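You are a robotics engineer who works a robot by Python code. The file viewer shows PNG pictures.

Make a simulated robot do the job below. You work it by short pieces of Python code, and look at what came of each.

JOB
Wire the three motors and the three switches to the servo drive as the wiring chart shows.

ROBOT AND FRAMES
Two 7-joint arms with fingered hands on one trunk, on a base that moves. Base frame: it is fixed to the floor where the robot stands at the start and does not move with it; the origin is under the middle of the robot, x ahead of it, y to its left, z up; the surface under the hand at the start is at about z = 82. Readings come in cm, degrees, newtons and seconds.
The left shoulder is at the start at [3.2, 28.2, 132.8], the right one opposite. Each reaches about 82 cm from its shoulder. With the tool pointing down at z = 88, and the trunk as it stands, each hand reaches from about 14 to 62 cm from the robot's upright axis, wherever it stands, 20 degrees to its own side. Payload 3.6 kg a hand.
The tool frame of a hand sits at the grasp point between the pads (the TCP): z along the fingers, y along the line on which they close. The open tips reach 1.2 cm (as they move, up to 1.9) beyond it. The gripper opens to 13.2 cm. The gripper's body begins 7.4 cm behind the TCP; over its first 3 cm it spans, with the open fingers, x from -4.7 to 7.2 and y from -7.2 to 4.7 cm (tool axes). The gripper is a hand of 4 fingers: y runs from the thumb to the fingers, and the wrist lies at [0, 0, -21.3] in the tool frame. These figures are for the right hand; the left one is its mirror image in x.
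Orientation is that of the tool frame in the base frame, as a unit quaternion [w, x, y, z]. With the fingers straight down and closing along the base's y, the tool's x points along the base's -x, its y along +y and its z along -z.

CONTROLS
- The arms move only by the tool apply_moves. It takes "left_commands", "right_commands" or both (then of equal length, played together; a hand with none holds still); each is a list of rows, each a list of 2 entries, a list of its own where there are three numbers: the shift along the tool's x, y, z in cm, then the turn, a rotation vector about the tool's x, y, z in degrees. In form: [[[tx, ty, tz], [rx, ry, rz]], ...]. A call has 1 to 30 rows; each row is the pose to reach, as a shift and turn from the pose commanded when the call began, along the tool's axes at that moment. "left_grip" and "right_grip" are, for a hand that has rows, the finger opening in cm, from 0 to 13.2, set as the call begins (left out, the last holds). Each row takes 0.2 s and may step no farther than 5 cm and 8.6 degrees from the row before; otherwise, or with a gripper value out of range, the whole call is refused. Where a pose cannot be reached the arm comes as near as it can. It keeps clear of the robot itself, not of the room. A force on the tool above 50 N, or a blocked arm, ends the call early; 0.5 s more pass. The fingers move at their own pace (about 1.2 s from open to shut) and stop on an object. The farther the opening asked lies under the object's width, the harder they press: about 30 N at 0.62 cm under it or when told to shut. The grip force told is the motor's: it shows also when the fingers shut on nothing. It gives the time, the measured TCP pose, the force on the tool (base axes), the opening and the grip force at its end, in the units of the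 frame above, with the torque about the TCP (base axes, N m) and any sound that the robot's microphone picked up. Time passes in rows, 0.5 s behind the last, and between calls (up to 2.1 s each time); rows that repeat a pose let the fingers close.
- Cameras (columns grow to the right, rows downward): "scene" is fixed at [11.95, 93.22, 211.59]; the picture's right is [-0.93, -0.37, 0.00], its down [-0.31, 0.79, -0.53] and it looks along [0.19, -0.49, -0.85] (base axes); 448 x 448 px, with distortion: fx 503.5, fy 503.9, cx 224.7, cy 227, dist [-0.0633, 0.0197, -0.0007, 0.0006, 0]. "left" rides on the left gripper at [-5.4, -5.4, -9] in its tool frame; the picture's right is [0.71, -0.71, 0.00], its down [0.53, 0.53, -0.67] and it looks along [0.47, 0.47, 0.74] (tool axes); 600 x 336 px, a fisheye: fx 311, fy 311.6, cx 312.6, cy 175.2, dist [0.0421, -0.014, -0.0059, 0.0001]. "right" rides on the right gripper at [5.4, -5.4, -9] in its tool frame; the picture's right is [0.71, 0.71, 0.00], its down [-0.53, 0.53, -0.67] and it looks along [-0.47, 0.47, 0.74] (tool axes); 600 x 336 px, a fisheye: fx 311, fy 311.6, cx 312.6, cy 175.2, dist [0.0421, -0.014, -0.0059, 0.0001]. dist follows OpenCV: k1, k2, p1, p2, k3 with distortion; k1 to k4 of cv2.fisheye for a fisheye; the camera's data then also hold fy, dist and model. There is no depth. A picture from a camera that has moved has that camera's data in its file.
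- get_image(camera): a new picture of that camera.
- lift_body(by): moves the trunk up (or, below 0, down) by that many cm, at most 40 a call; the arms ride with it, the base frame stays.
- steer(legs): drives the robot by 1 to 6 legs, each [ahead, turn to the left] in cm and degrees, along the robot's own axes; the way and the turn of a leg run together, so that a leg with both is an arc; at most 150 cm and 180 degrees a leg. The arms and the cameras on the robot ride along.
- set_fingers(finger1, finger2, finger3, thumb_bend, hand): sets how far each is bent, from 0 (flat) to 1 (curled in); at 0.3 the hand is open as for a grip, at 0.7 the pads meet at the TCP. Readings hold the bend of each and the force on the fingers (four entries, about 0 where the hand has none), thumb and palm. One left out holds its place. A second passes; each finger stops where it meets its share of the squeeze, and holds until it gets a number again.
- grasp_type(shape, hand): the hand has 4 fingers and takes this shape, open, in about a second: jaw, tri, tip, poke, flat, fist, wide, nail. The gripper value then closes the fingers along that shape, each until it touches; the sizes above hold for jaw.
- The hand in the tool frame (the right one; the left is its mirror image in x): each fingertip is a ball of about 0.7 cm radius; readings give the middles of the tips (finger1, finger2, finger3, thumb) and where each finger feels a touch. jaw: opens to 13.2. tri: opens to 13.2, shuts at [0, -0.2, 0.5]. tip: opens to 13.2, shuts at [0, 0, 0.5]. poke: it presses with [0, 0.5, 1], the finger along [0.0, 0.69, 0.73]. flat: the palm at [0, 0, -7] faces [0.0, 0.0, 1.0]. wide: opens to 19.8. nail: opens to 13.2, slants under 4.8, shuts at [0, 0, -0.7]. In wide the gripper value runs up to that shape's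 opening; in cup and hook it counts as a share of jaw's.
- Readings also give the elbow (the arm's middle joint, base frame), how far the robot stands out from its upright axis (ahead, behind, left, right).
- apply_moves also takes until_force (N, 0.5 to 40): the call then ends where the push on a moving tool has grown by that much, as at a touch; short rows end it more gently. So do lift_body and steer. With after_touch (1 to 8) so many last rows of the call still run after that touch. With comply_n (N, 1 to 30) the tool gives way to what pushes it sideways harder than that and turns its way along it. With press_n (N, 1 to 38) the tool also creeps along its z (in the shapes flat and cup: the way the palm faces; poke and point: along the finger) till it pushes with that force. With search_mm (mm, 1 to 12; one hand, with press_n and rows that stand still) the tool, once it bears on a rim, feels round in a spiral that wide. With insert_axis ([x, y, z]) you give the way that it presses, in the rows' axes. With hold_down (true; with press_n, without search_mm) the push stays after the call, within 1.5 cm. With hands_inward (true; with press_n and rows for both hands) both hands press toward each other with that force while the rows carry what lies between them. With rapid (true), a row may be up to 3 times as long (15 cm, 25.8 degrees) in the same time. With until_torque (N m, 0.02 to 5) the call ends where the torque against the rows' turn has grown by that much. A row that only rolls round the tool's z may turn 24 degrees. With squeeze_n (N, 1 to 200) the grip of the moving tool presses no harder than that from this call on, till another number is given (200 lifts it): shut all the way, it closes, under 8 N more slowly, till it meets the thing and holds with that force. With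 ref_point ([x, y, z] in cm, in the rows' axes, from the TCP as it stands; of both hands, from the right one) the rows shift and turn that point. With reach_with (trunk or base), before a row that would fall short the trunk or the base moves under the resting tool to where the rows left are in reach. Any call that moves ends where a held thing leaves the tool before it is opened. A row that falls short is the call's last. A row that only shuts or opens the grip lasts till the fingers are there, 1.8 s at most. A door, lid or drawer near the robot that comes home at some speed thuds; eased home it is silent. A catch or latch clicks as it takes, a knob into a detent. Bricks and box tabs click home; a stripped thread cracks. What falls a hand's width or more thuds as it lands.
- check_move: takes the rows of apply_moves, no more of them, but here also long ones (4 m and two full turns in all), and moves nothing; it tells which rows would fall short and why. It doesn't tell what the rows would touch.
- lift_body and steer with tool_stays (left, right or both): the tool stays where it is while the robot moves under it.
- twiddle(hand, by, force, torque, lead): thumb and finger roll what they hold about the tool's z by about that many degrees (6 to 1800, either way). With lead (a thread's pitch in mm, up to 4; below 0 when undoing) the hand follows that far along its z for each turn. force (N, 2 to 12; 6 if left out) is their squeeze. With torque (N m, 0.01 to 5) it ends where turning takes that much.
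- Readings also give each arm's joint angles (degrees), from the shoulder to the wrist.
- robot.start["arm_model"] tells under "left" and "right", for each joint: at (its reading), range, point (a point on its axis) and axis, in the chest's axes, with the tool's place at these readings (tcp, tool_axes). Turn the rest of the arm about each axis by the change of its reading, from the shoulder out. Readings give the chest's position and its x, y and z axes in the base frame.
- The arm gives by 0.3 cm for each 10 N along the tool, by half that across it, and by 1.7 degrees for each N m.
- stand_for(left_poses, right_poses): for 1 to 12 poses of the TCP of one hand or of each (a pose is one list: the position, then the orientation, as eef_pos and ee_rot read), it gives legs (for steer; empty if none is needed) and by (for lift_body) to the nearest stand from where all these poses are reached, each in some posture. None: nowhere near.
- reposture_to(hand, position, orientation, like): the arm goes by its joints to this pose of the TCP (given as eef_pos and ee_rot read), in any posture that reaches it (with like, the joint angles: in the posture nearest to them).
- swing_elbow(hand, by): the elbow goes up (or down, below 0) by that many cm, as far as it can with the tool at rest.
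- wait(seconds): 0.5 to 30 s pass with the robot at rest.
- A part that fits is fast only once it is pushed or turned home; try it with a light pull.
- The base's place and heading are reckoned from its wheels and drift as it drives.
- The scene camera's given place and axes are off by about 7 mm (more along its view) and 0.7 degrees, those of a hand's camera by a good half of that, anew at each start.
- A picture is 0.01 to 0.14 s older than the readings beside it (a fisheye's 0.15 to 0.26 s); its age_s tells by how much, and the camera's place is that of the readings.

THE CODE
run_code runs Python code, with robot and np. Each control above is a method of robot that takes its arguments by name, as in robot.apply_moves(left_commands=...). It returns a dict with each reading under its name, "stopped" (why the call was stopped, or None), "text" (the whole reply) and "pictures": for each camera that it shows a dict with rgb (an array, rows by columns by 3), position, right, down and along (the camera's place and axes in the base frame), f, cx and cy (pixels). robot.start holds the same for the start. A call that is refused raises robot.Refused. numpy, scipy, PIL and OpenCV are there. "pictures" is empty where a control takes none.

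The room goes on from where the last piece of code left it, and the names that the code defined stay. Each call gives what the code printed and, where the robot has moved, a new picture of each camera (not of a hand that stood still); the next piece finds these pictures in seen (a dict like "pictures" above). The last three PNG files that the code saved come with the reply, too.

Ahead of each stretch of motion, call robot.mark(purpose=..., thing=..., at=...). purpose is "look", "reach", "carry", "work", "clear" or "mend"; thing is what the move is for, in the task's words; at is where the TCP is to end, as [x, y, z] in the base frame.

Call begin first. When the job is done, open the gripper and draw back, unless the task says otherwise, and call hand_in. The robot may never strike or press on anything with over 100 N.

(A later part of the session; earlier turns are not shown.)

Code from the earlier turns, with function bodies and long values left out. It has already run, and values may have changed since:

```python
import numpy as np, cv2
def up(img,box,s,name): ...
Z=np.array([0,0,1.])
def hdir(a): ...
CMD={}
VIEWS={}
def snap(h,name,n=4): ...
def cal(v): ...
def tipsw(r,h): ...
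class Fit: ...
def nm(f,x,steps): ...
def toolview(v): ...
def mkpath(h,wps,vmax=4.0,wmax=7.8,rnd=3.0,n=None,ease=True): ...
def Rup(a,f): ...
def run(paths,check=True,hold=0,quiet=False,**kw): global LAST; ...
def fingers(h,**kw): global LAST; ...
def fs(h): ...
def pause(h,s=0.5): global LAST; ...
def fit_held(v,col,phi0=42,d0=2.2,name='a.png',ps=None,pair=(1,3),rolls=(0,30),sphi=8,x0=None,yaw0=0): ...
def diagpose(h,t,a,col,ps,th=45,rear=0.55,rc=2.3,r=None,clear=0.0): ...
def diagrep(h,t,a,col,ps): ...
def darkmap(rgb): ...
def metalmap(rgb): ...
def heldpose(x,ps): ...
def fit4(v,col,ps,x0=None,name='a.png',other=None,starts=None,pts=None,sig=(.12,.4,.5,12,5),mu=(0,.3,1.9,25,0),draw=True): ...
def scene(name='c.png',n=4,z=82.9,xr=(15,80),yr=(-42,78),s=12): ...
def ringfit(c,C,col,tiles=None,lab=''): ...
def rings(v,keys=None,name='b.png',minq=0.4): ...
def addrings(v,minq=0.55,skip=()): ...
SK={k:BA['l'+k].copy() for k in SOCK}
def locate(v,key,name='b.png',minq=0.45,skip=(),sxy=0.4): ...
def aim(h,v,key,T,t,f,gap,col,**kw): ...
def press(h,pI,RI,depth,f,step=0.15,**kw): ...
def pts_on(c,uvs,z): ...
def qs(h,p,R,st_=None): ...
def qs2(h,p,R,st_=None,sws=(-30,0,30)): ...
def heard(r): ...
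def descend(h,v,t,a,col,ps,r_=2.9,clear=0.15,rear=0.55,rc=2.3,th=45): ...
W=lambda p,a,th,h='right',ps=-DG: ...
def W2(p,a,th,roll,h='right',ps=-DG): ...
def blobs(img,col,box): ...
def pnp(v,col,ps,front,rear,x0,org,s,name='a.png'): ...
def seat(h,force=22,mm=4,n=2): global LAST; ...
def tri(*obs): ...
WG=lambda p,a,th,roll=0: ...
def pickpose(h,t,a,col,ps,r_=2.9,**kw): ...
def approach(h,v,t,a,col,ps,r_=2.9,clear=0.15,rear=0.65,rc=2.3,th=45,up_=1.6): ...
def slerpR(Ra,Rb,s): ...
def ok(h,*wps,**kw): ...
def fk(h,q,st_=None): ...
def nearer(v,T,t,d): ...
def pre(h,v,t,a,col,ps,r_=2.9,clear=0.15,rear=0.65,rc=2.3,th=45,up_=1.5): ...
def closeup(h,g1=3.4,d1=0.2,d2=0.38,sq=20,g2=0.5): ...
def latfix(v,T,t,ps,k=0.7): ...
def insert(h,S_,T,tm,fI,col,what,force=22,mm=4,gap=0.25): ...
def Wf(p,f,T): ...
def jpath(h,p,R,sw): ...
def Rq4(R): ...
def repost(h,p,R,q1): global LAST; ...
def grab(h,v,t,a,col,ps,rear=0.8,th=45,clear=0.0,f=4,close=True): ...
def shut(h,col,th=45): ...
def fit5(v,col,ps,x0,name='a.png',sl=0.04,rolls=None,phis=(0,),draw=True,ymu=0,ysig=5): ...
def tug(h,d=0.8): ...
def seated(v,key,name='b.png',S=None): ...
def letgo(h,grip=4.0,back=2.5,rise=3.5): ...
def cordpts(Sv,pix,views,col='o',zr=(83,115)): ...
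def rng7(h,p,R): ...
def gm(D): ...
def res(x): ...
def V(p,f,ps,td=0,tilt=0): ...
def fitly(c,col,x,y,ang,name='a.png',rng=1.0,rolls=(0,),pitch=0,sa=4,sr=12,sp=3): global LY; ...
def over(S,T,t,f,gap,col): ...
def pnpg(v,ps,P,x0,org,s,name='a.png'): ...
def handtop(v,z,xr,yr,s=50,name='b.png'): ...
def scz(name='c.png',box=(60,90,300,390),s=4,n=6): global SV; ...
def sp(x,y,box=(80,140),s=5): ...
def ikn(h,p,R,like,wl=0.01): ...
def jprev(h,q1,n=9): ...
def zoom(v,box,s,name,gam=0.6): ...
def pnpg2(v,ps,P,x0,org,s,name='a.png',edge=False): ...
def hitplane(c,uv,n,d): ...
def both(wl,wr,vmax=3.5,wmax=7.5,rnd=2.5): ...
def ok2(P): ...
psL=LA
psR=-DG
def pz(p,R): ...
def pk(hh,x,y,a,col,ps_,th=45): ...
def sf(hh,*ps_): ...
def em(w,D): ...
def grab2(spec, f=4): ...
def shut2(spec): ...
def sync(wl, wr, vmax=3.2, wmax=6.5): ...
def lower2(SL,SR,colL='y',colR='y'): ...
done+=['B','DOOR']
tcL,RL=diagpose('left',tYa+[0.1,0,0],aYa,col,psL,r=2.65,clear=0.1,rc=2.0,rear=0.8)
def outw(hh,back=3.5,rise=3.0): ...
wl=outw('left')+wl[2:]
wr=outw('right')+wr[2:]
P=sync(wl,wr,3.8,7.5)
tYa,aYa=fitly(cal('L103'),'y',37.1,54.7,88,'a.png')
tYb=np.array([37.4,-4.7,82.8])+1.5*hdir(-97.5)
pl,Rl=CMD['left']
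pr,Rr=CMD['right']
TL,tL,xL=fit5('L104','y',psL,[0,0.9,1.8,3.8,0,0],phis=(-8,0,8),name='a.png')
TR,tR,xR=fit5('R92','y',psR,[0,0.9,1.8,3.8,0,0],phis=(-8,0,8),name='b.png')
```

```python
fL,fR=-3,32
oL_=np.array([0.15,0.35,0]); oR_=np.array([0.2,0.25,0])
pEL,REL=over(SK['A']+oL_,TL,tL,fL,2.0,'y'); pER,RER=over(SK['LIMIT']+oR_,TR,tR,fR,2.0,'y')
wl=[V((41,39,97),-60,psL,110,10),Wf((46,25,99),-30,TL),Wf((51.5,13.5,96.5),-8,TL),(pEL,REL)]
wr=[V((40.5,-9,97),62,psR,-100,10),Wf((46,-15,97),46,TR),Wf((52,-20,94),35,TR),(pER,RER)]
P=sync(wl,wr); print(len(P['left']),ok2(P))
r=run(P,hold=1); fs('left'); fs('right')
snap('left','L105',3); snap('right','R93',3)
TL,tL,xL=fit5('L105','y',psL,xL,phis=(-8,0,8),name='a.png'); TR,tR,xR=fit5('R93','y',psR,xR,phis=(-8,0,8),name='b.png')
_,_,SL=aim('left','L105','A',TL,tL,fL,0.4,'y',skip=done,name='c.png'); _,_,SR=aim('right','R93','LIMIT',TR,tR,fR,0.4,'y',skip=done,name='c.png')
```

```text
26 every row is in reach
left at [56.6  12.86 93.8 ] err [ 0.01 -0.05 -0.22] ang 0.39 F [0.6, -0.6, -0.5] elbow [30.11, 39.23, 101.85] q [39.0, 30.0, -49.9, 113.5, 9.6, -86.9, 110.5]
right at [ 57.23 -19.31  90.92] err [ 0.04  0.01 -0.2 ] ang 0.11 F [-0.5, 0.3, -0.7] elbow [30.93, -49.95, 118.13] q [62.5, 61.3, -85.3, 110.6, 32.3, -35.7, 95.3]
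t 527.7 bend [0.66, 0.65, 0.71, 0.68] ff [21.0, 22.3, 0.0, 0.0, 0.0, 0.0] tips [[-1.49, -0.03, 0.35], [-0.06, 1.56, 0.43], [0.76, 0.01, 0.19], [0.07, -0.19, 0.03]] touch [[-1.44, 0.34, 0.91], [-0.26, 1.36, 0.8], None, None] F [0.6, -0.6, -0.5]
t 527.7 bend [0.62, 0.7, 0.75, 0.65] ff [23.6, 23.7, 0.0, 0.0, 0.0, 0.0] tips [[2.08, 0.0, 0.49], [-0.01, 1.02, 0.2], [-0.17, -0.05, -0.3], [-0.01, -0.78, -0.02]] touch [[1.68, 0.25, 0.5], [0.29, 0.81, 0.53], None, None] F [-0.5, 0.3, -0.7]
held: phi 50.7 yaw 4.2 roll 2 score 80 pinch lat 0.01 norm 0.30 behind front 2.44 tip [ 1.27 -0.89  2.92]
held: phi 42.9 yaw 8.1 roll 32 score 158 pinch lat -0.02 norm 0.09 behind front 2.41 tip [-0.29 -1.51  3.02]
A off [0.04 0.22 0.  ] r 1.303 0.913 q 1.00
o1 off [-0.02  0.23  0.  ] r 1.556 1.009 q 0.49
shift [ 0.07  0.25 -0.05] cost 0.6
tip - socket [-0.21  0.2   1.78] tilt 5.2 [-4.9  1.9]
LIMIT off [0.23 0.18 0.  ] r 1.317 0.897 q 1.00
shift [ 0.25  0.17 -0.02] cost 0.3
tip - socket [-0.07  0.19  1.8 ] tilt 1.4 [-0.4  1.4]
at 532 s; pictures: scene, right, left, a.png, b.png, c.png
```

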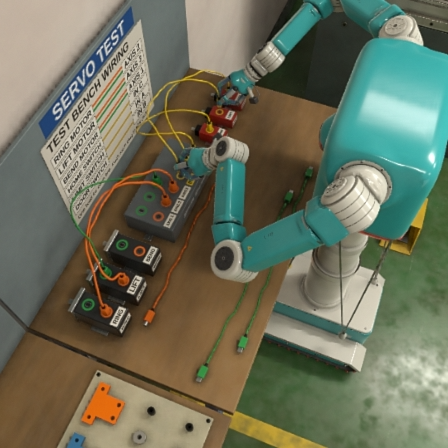

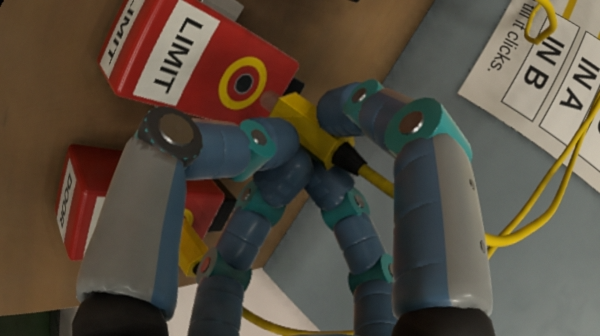

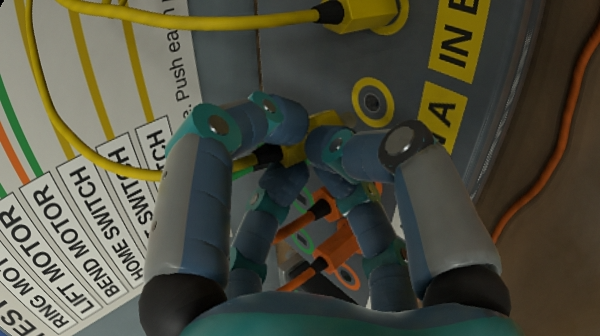

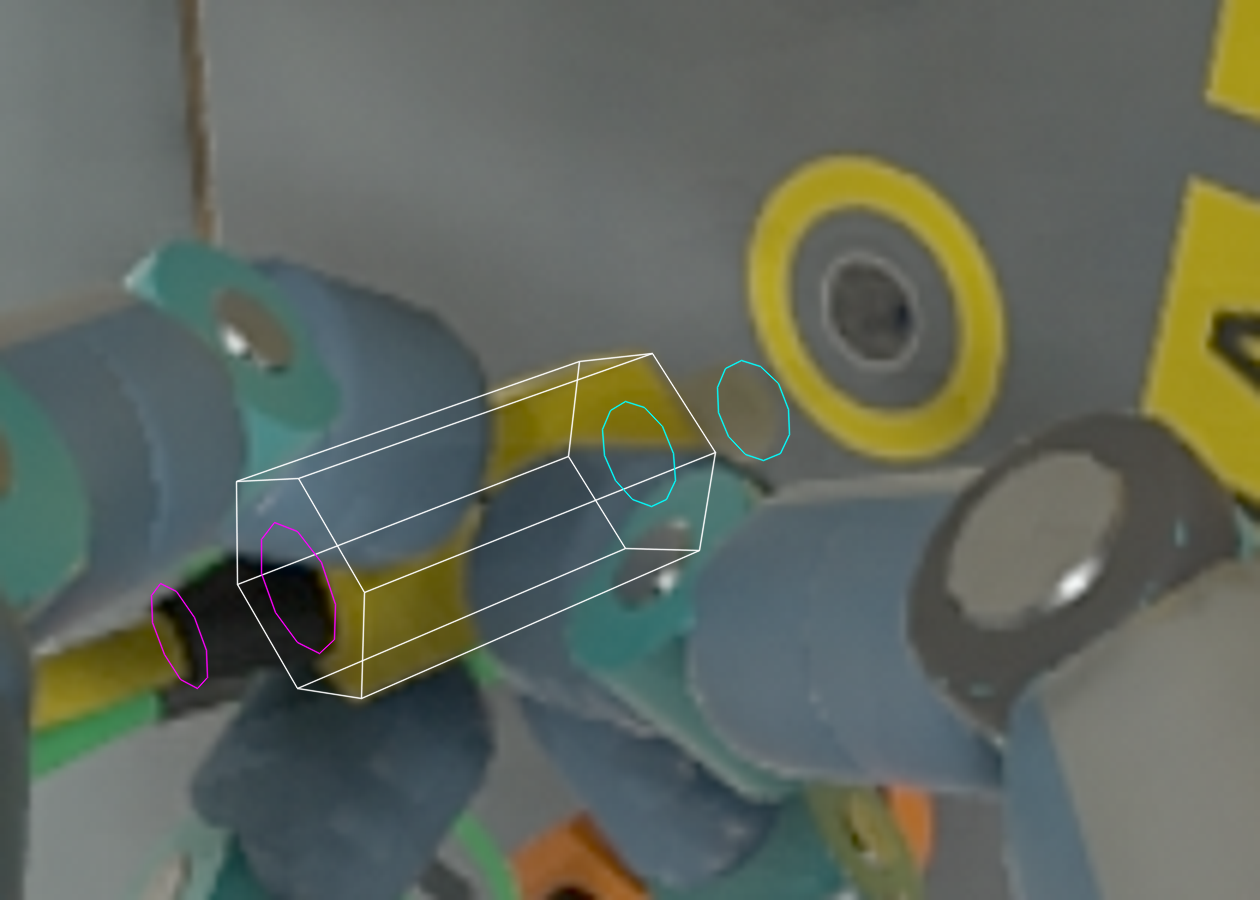

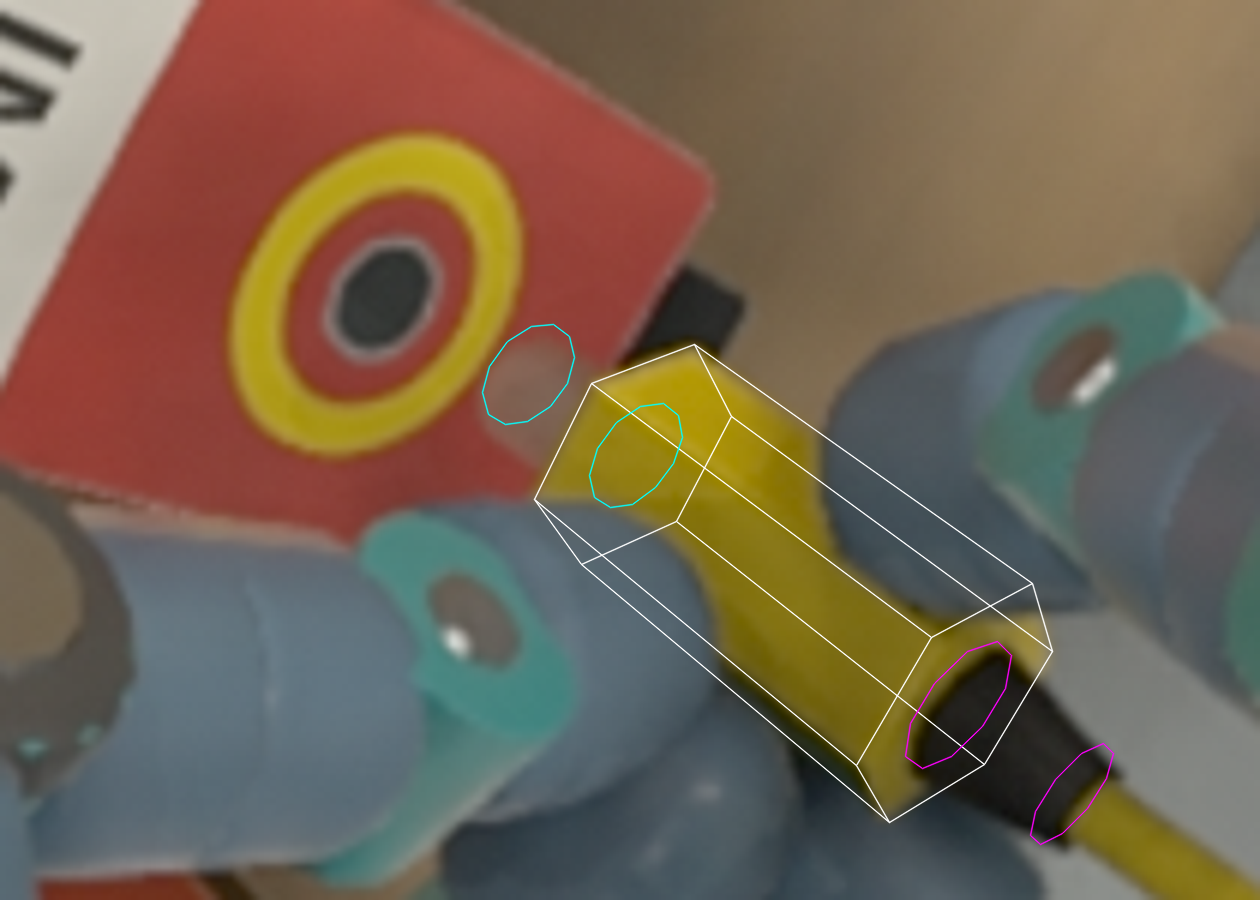

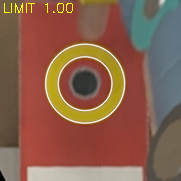

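```python
xL[3]-=0.1; TL,tL=heldpose(xL,psL)
robot.mark(purpose='work',thing='yellow plug into IN A',at=over(SL,TL,tL,fL,-1.2,'y')[0].round(1).tolist())
lower2(SL,SR); r=seat('left',20,4)
snap('left','L106',2); zoom('L106',(220,60,420,300),4,'a.png',gam=0.8)
```

```text
[56.44 12.64 90.84] moved [-0.12 -0.15 -1.49] stopped stopped in row 2 (left hand): it sank and bears again, or is held from two sides; the commanded pose is now the measured one
t 539.5 bend [0.65, 0.65, 0.71, 0.68] ff [17.8, 19.1, 0.0, 0.0, 0.0, 0.1] tips [[-1.49, -0.03, 0.35], [-0.06, 1.56, 0.43], [0.76, 0.01, 0.19], [0.07, -0.19, 0.03]] touch [[-1.38, 0.38, 1.07], [-0.37, 1.36, 0.89], None, None] F [-2.6, 0.7, 2.3]
HEARD heard: snap
at 541 s; pictures: scene, right, left, a.png
```

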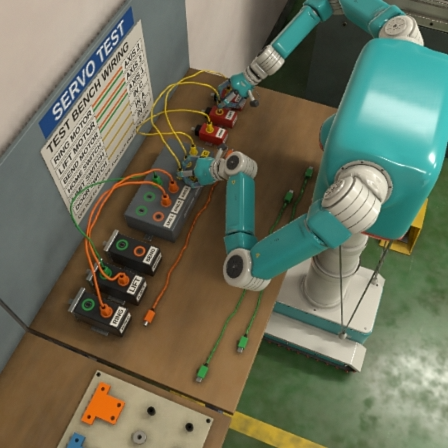

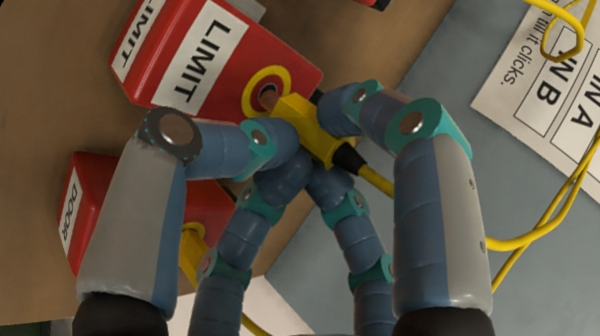

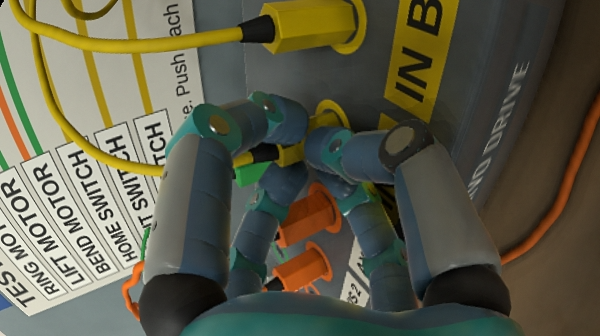

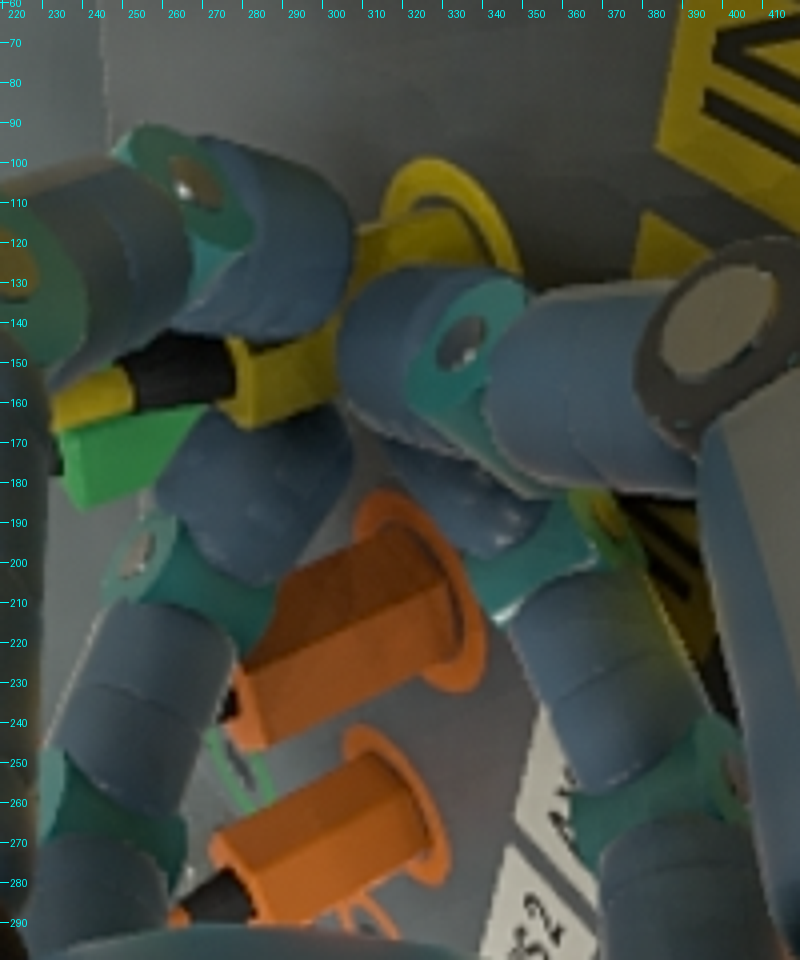

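```python
robot.mark(purpose='work',thing='yellow plug into the LIMIT switch',at=over(SR,TR,tR,fR,-1.2,'y')[0].round(1).tolist())
r=seat('right',22,4); snap('right','R94',3); zoom('R94',(160,60,400,300),4,'a.png',gam=0.8)
od=np.array([0.07,0.25,-0.05])
seated('L106','o3',S=SK['o3']+od,name='b.png'); seated('L106','o2',S=SK['o2']+od,name='c.png'); seated('L106','B',S=SK['B']+od,name='c.png')
```

```text
[ 57.36 -19.46  87.61] moved [ 0.09 -0.02 -1.89] stopped stopped in row 2 (right hand): it sank and bears again, or is held from two sides; the commanded pose is now the measured one
t 548.0 bend [0.62, 0.7, 0.76, 0.65] ff [22.9, 22.5, 0.0, 0.0, 0.0, 0.1] tips [[2.08, 0.0, 0.49], [0.03, 1.07, 0.24], [-0.17, -0.05, -0.3], [-0.01, -0.78, -0.02]] touch [[1.79, 0.24, 0.5], [0.32, 0.81, 0.68], None, None] F [-3.8, -1.3, 3.9]
HEARD heard: snap
o3 gap under the plug 0.21 [0.07 0.03] score 165
o2 gap under the plug 0.01 [0.04 0.02] score 226
B gap under the plug 0.28 [0.1  0.09] score 260
at 548 s; pictures: scene, right, a.png, b.png, c.png
```

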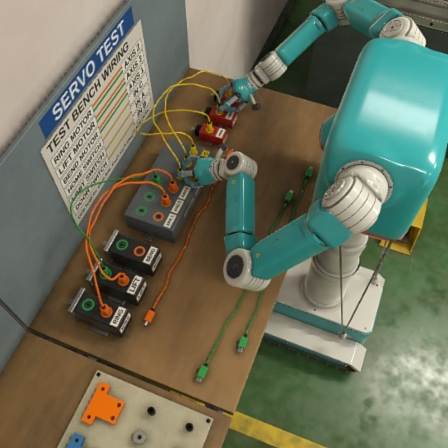

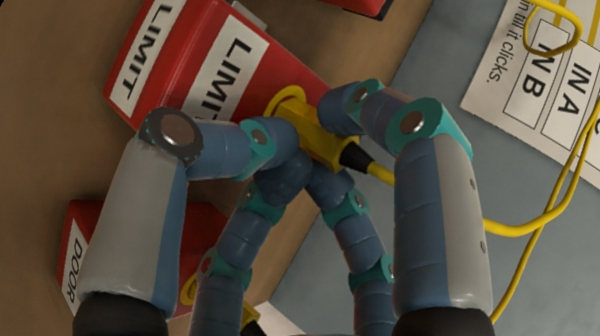

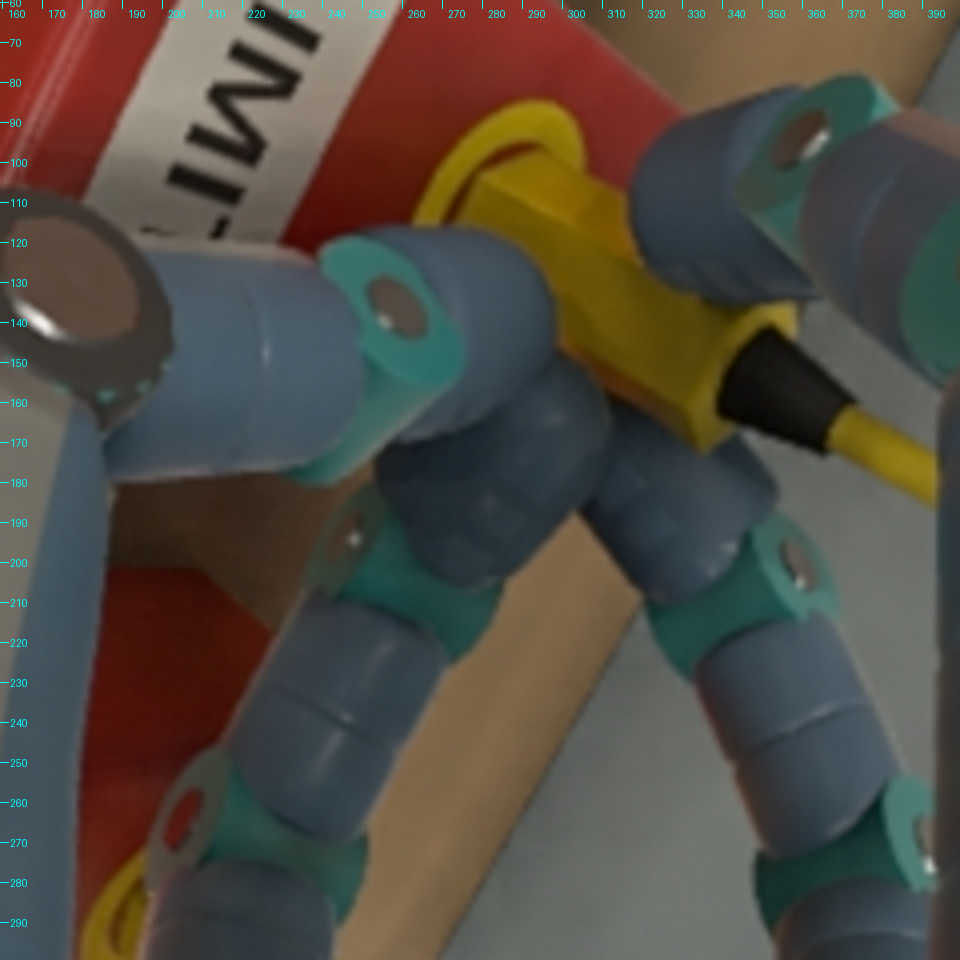

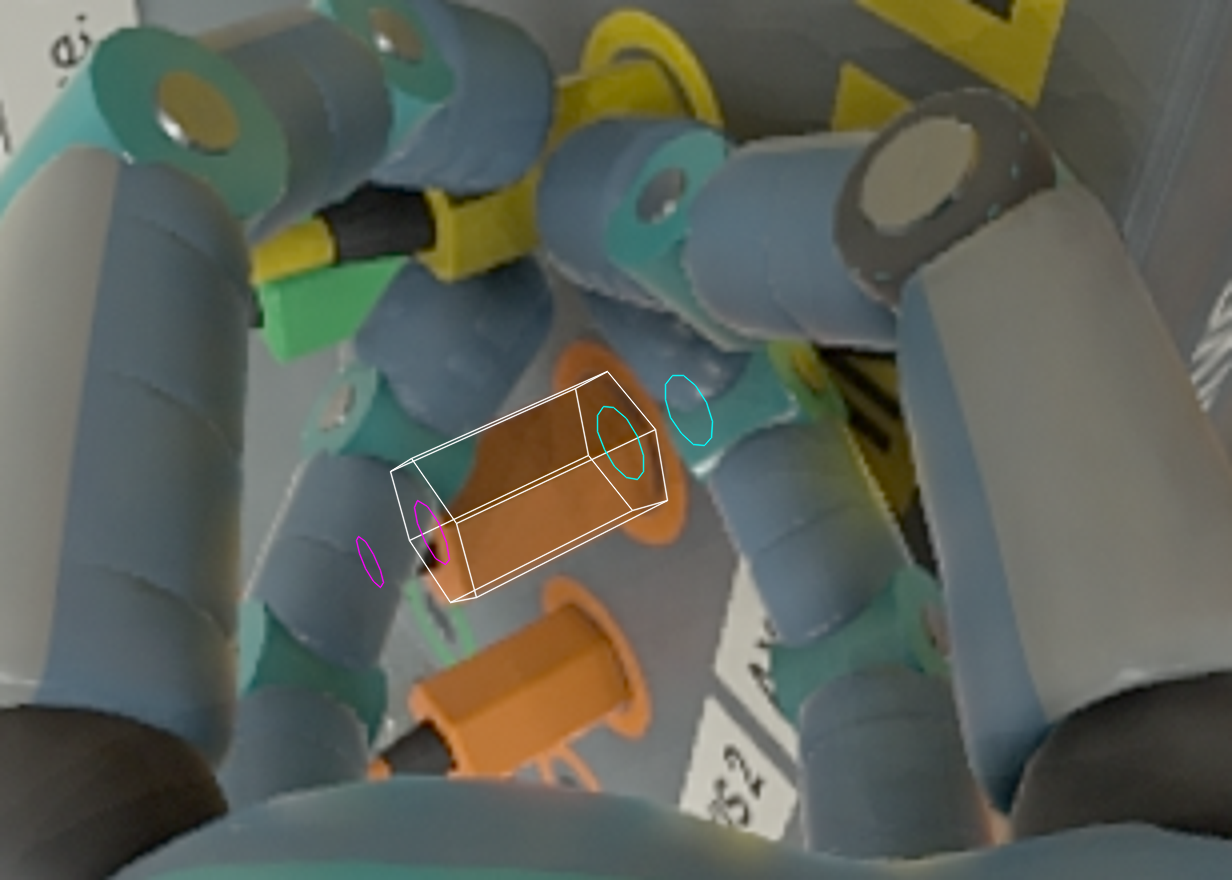

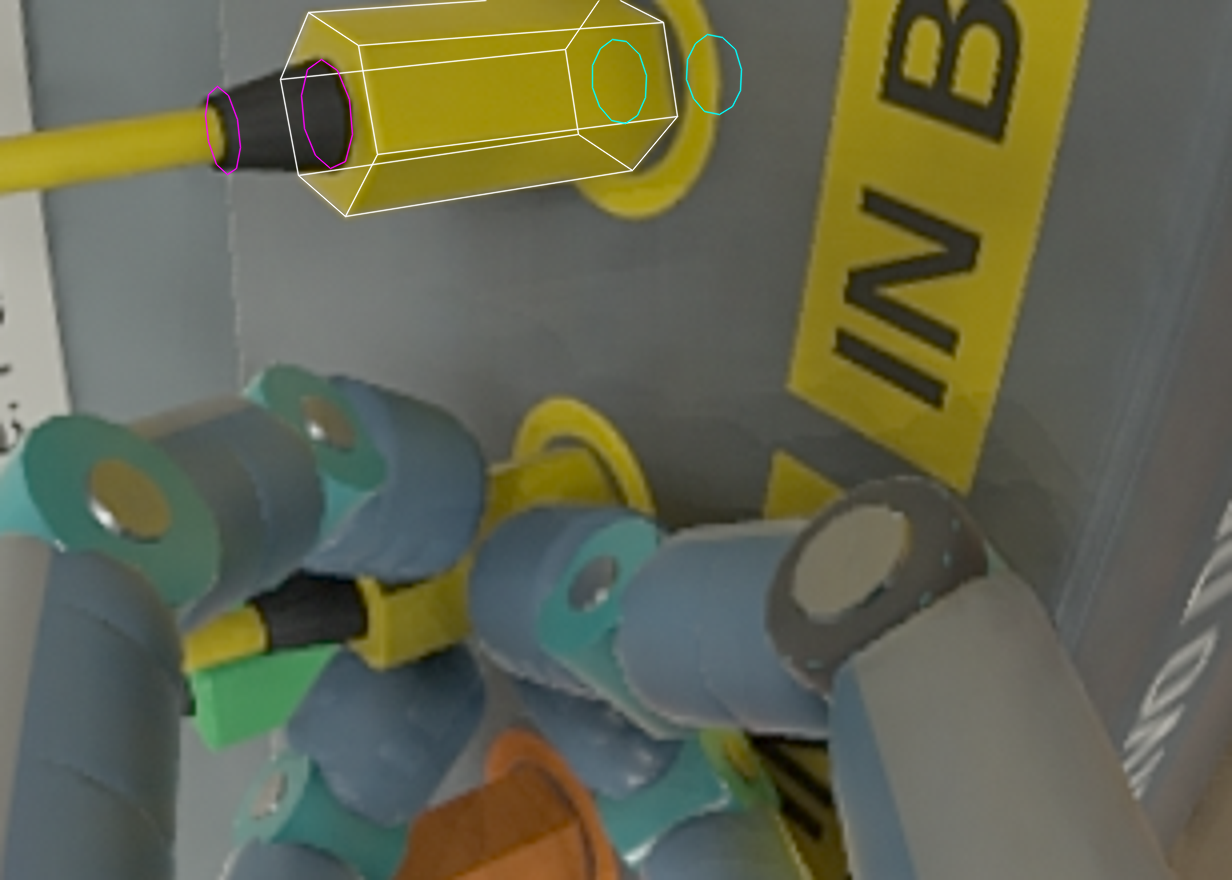

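```python
done+=['A','LIMIT']
def toppose(key,od,ps_,f_,gap,r=1.65,phi=38):
    ps_=np.array(ps_,float); ax=np.sin(np.radians(phi))*ps_+np.cos(np.radians(phi))*Z; R_=Rup(ax,f_); m=-ps_*r/np.sqrt(2)+0.4*Z
    return SK[key]+od+[0,0,3.0+0.65+gap]-R_@m,R_
robot.mark(purpose='clear',thing='yellow plugs in IN A and LIMIT',at=outw('left')[-1][0].round(1).tolist())
r=run({k:[(CMD[k][0]+[0,0,0.05],CMD[k][1]),(CMD[k][0]+[0,0,0.3],CMD[k][1])] for k in CMD},left_grip=3.3,right_grip=3.7,quiet=True); fs('left'); fs('right')
pl,Rl=toppose('o3',od,psL,0,1.2); pr,Rr=toppose('HOME',np.array([0.25,0.2,0]),psR,30,1.2)
wl=outw('left',4.0,2.6)+[(pl-[3.0,0,0],Rl)]; wr=outw('right',4.5,2.6)+[(pr-4*hdir(30)+[0,0,0.3],Rr)]
P=sync(wl,wr,2.6,6); print(len(P['left']),ok2(P))
robot.mark(purpose='reach',thing='AXIS 3 orange plug and HOME plug, to press them home',at=pl.round(1).tolist())
r=run(P); snap('left','L107',3); snap('right','R95',3)
up(VIEWS['L107']['rgb'],(0,0,600,336),2.2,'a.png'); up(VIEWS['R95']['rgb'],(0,0,600,336),2.2,'b.png')
```

```text
t 550.5 bend [0.6, 0.6, 0.6, 0.59] ff [0.0, 0.0, 10.6, 0.0, 0.2, 0.1] tips [[-2.39, 0.01, 0.5], [0.03, 2.3, 0.51], [2.3, -0.01, 0.56], [0.04, -2.59, 0.67]] touch [None, None, [4.04, -0.43, -0.4], None] F [2.0, -3.8, 11.3]
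t 550.5 bend [0.59, 0.59, 0.59, 0.59] ff [0.4, 0.0, 0.0, 0.0, 11.0, 0.0] tips [[2.57, -0.02, 0.51], [-0.07, 2.55, 0.49], [-2.39, 0.03, 0.48], [0.02, -2.21, 0.42]] touch [[1.94, 0.18, 0.57], None, None, [-0.35, -2.53, 0.88]] F [3.3, -2.1, 11.0]
9 every row is in reach
left at [53.61 17.9  93.13] err [-0.08 -0.01 -0.2 ] ang 0.27 F [-0.1, -0.3, 0.5] elbow [27.8, 42.37, 101.74] q [34.3, 34.6, -43.5, 119.3, 17.7, -93.1, 104.8]
right at [ 53.5  -12.43  90.58] err [ 0.06  0.01 -0.16] ang 0.41 F [0.5, 0.3, 0.3] elbow [33.55, -45.69, 114.2] q [59.4, 50.0, -77.6, 114.7, 34.7, -56.1, 105.3]
at 553 s; pictures: scene, right, left, a.png, b.png
```

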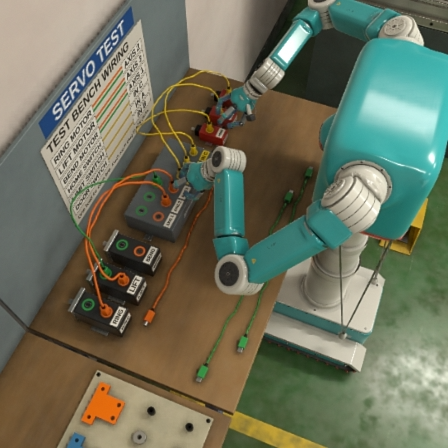

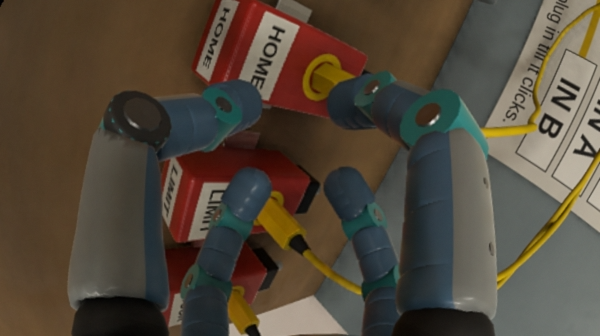

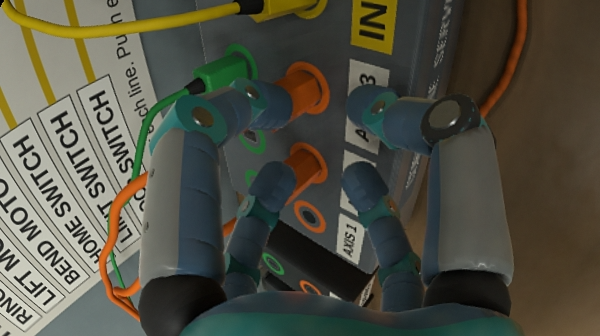

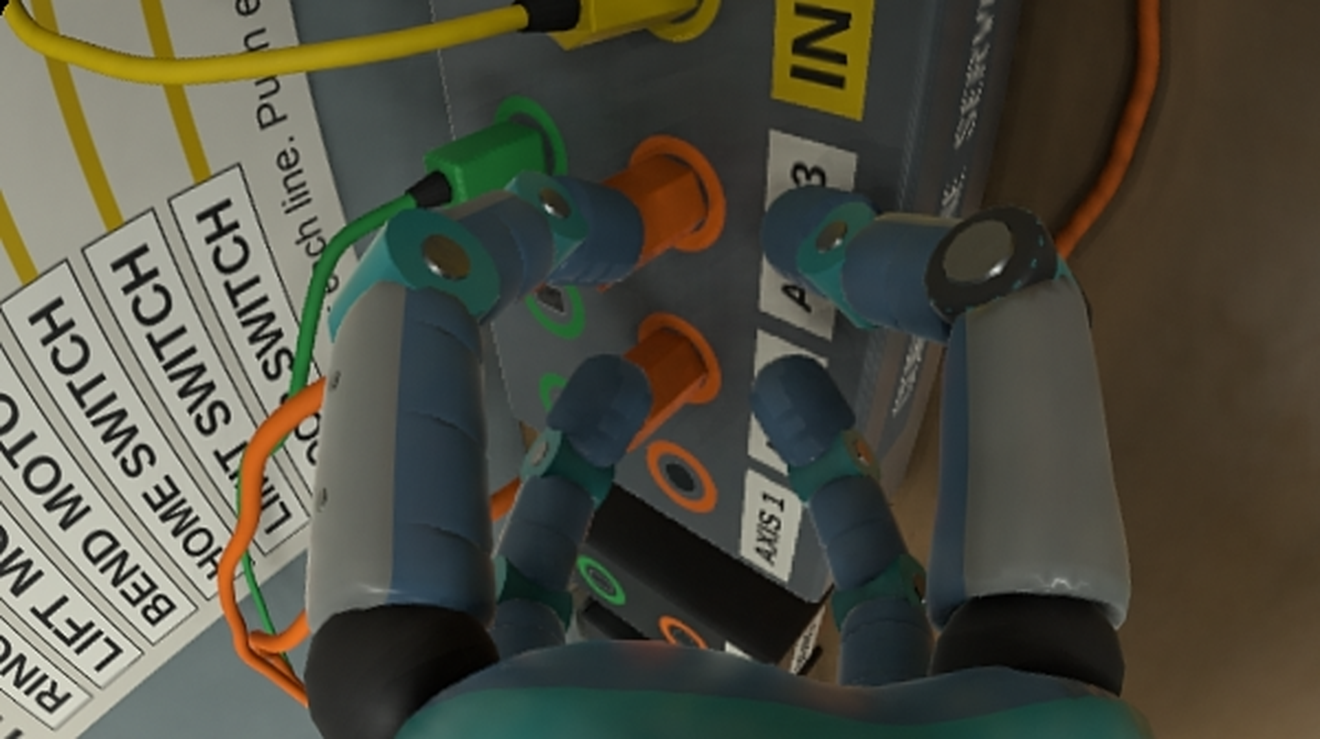

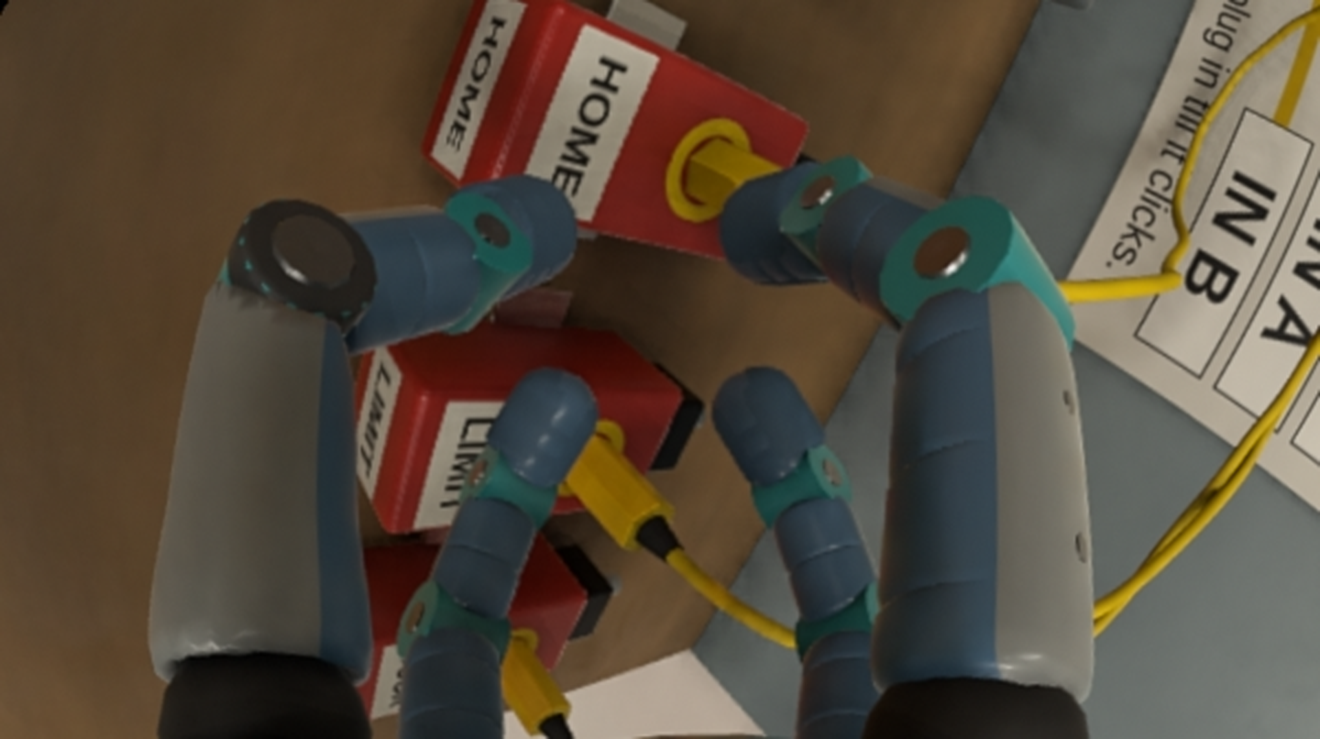

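```python
pl,Rl=toppose('o3',od,psL,0,0.7,r=1.6); pr,Rr=toppose('HOME',np.array([0.25,0.2,0]),psR,30,0.7,r=1.4)
robot.mark(purpose='work',thing='press the AXIS 3 orange plug and the HOME plug home',at=(pl-[0,0,0.8]).round(1).tolist())
r=run(both([(pl,Rl)],[(pr,Rr)],vmax=1.5),left_grip=1.9,right_grip=1.5,hold=1); fs('left'); fs('right')
snap('left','L108',2); snap('right','R96',2)
zoom('L108',(200,50,400,230),5,'a.png',gam=0.8); zoom('R96',(200,50,400,230),5,'b.png',gam=0.8)
```

```text
left at [56.74 18.12 92.69] err [ 0.02  0.21 -0.16] ang 0.27 F [0.3, -0.6, 0.2] elbow [29.02, 41.62, 102.33] q [36.9, 33.9, -43.2, 112.4, 19.2, -88.9, 103.0]
right at [ 57.03 -10.37  89.98] err [ 0.    0.   -0.07] ang 0.52 F [-0.1, 0.0, -0.8] elbow [35.31, -42.85, 114.2] q [62.3, 44.6, -78.3, 105.1, 38.1, -53.1, 102.9]
t 554.6 bend [0.64, 0.65, 0.64, 0.65] ff [0.0, 0.0, 0.1, 0.0, 0.1, 0.1] tips [[-1.59, 0.03, 0.48], [-0.02, 1.64, 0.5], [1.69, -0.03, 0.42], [0.04, -1.66, 0.51]] touch None F [0.3, -0.6, 0.2]
t 554.6 bend [0.65, 0.64, 0.66, 0.65] ff [0.0, 0.0, 0.0, 0.0, 0.0, 0.0] tips [[1.44, -0.02, 0.58], [-0.04, 1.43, 0.57], [-1.34, 0.0, 0.41], [0.05, -1.41, 0.51]] touch None F [-0.1, 0.0, -0.8]
at 555 s; pictures: scene, right, left, a.png, b.png
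```

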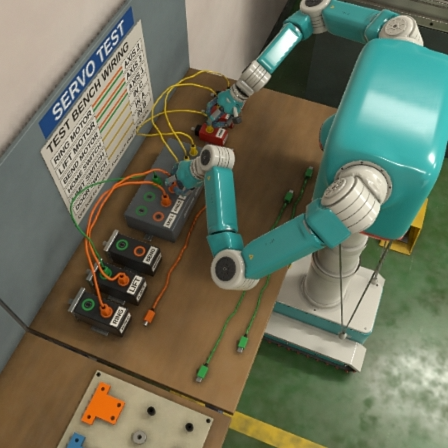

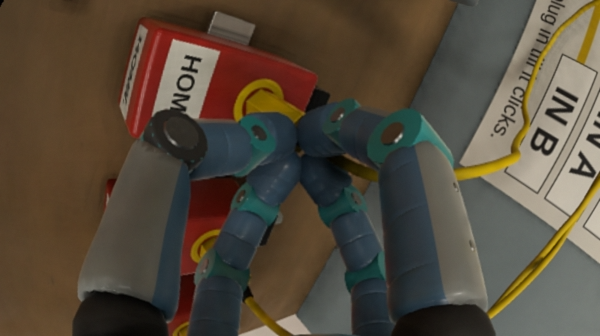

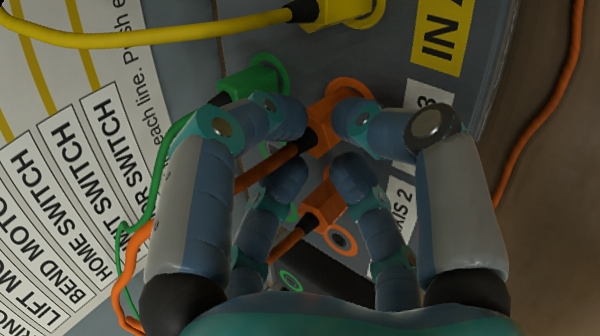

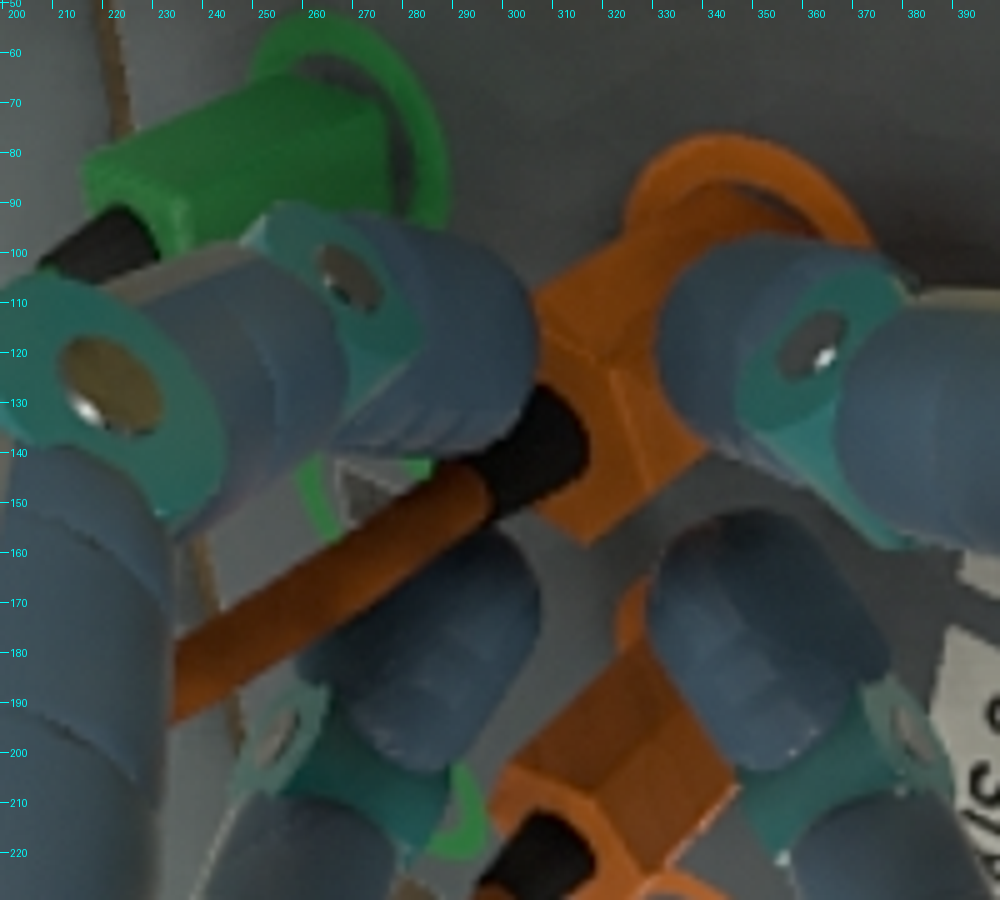

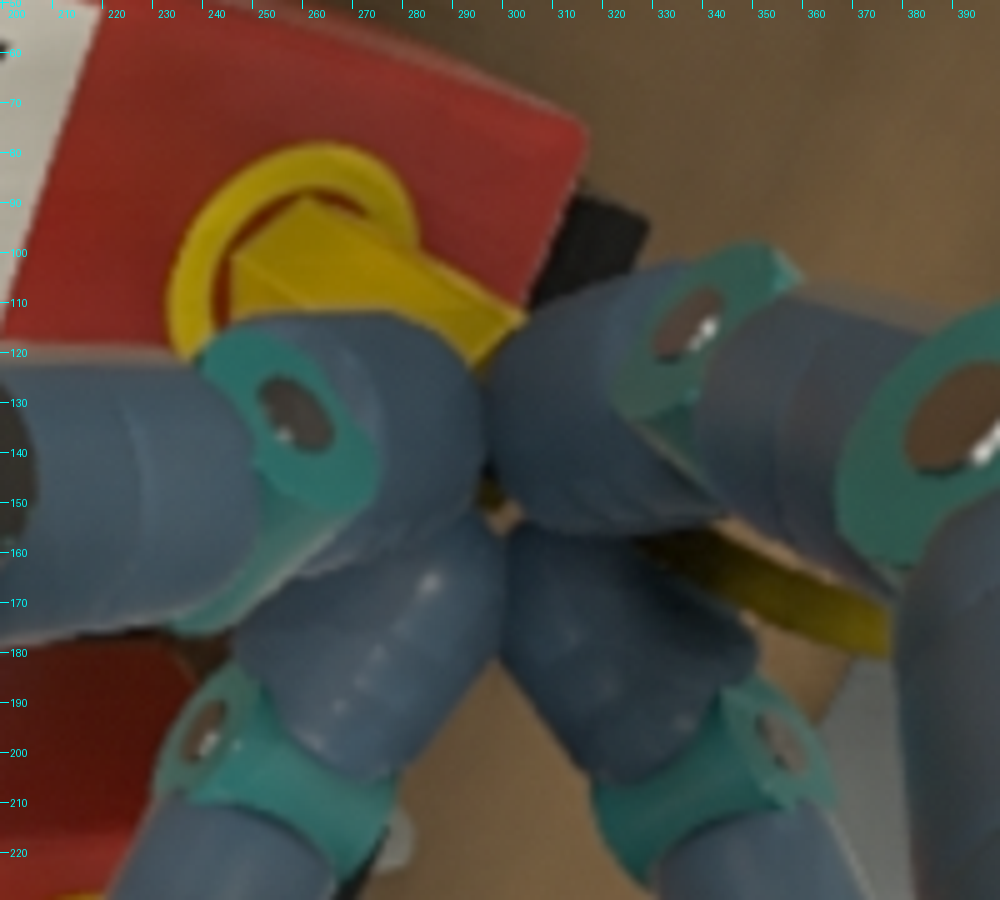

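```python
for hh in ('left','right'):
    p,R=CMD[hh]; r=press(hh,p-[0,0,0.3],R,1.6,13,step=0.25); fs(hh); heard(r); print(hh,'lower tips z',np.sort(tipsw(r,hh)[:,2])[2:].round(2),r['stopped'])
snap('left','L109',2); snap('right','R97',2)
zoom('L109',(200,50,400,230),5,'a.png',gam=0.8); zoom('R97',(200,50,400,230),5,'b.png',gam=0.8)
```

```text
left at [56.77 17.63 92.06] err [ 0.04 -0.34  1.06] ang 0.70 F [-0.2, -0.8, 3.9] elbow [28.59, 41.97, 102.02] q [36.1, 33.5, -43.6, 112.0, 17.8, -87.7, 103.0]
t 556.5 bend [0.63, 0.63, 0.64, 0.64] ff [3.4, 1.8, 0.0, 0.1, 0.1, 0.0] tips [[-1.8, 0.01, 0.58], [0.05, 1.75, 0.63], [1.69, -0.03, 0.42], [0.04, -1.66, 0.51]] touch [[-1.39, -0.02, 0.91], [-0.1, 1.32, 0.87], None, None] F [-0.2, -0.8, 3.9]
left lower tips z [92.32 92.41] stopped in row 7 (left hand): the force on the tool changed by as much as was asked; the commanded pose now lies on the row's line, as far along as the tool got
right at [ 57.07 -10.39  88.2 ] err [ 0.04 -0.02 -0.03] ang 0.28 F [1.3, 1.3, 2.3] elbow [34.92, -42.8, 112.99] q [60.4, 43.4, -78.6, 103.0, 36.0, -51.7, 102.8]
t 558.5 bend [0.63, 0.64, 0.66, 0.65] ff [2.8, 1.2, 0.1, 0.0, 0.1, 0.1] tips [[1.65, -0.06, 0.7], [-0.03, 1.45, 0.57], [-1.38, -0.05, 0.54], [0.05, -1.41, 0.51]] touch [[1.22, -0.01, 0.47], [0.25, 1.1, 0.49], None, None] F [1.3, 1.3, 2.3]
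right lower tips z [88.35 88.36] None
at 559 s; pictures: scene, right, left, a.png, b.png
```

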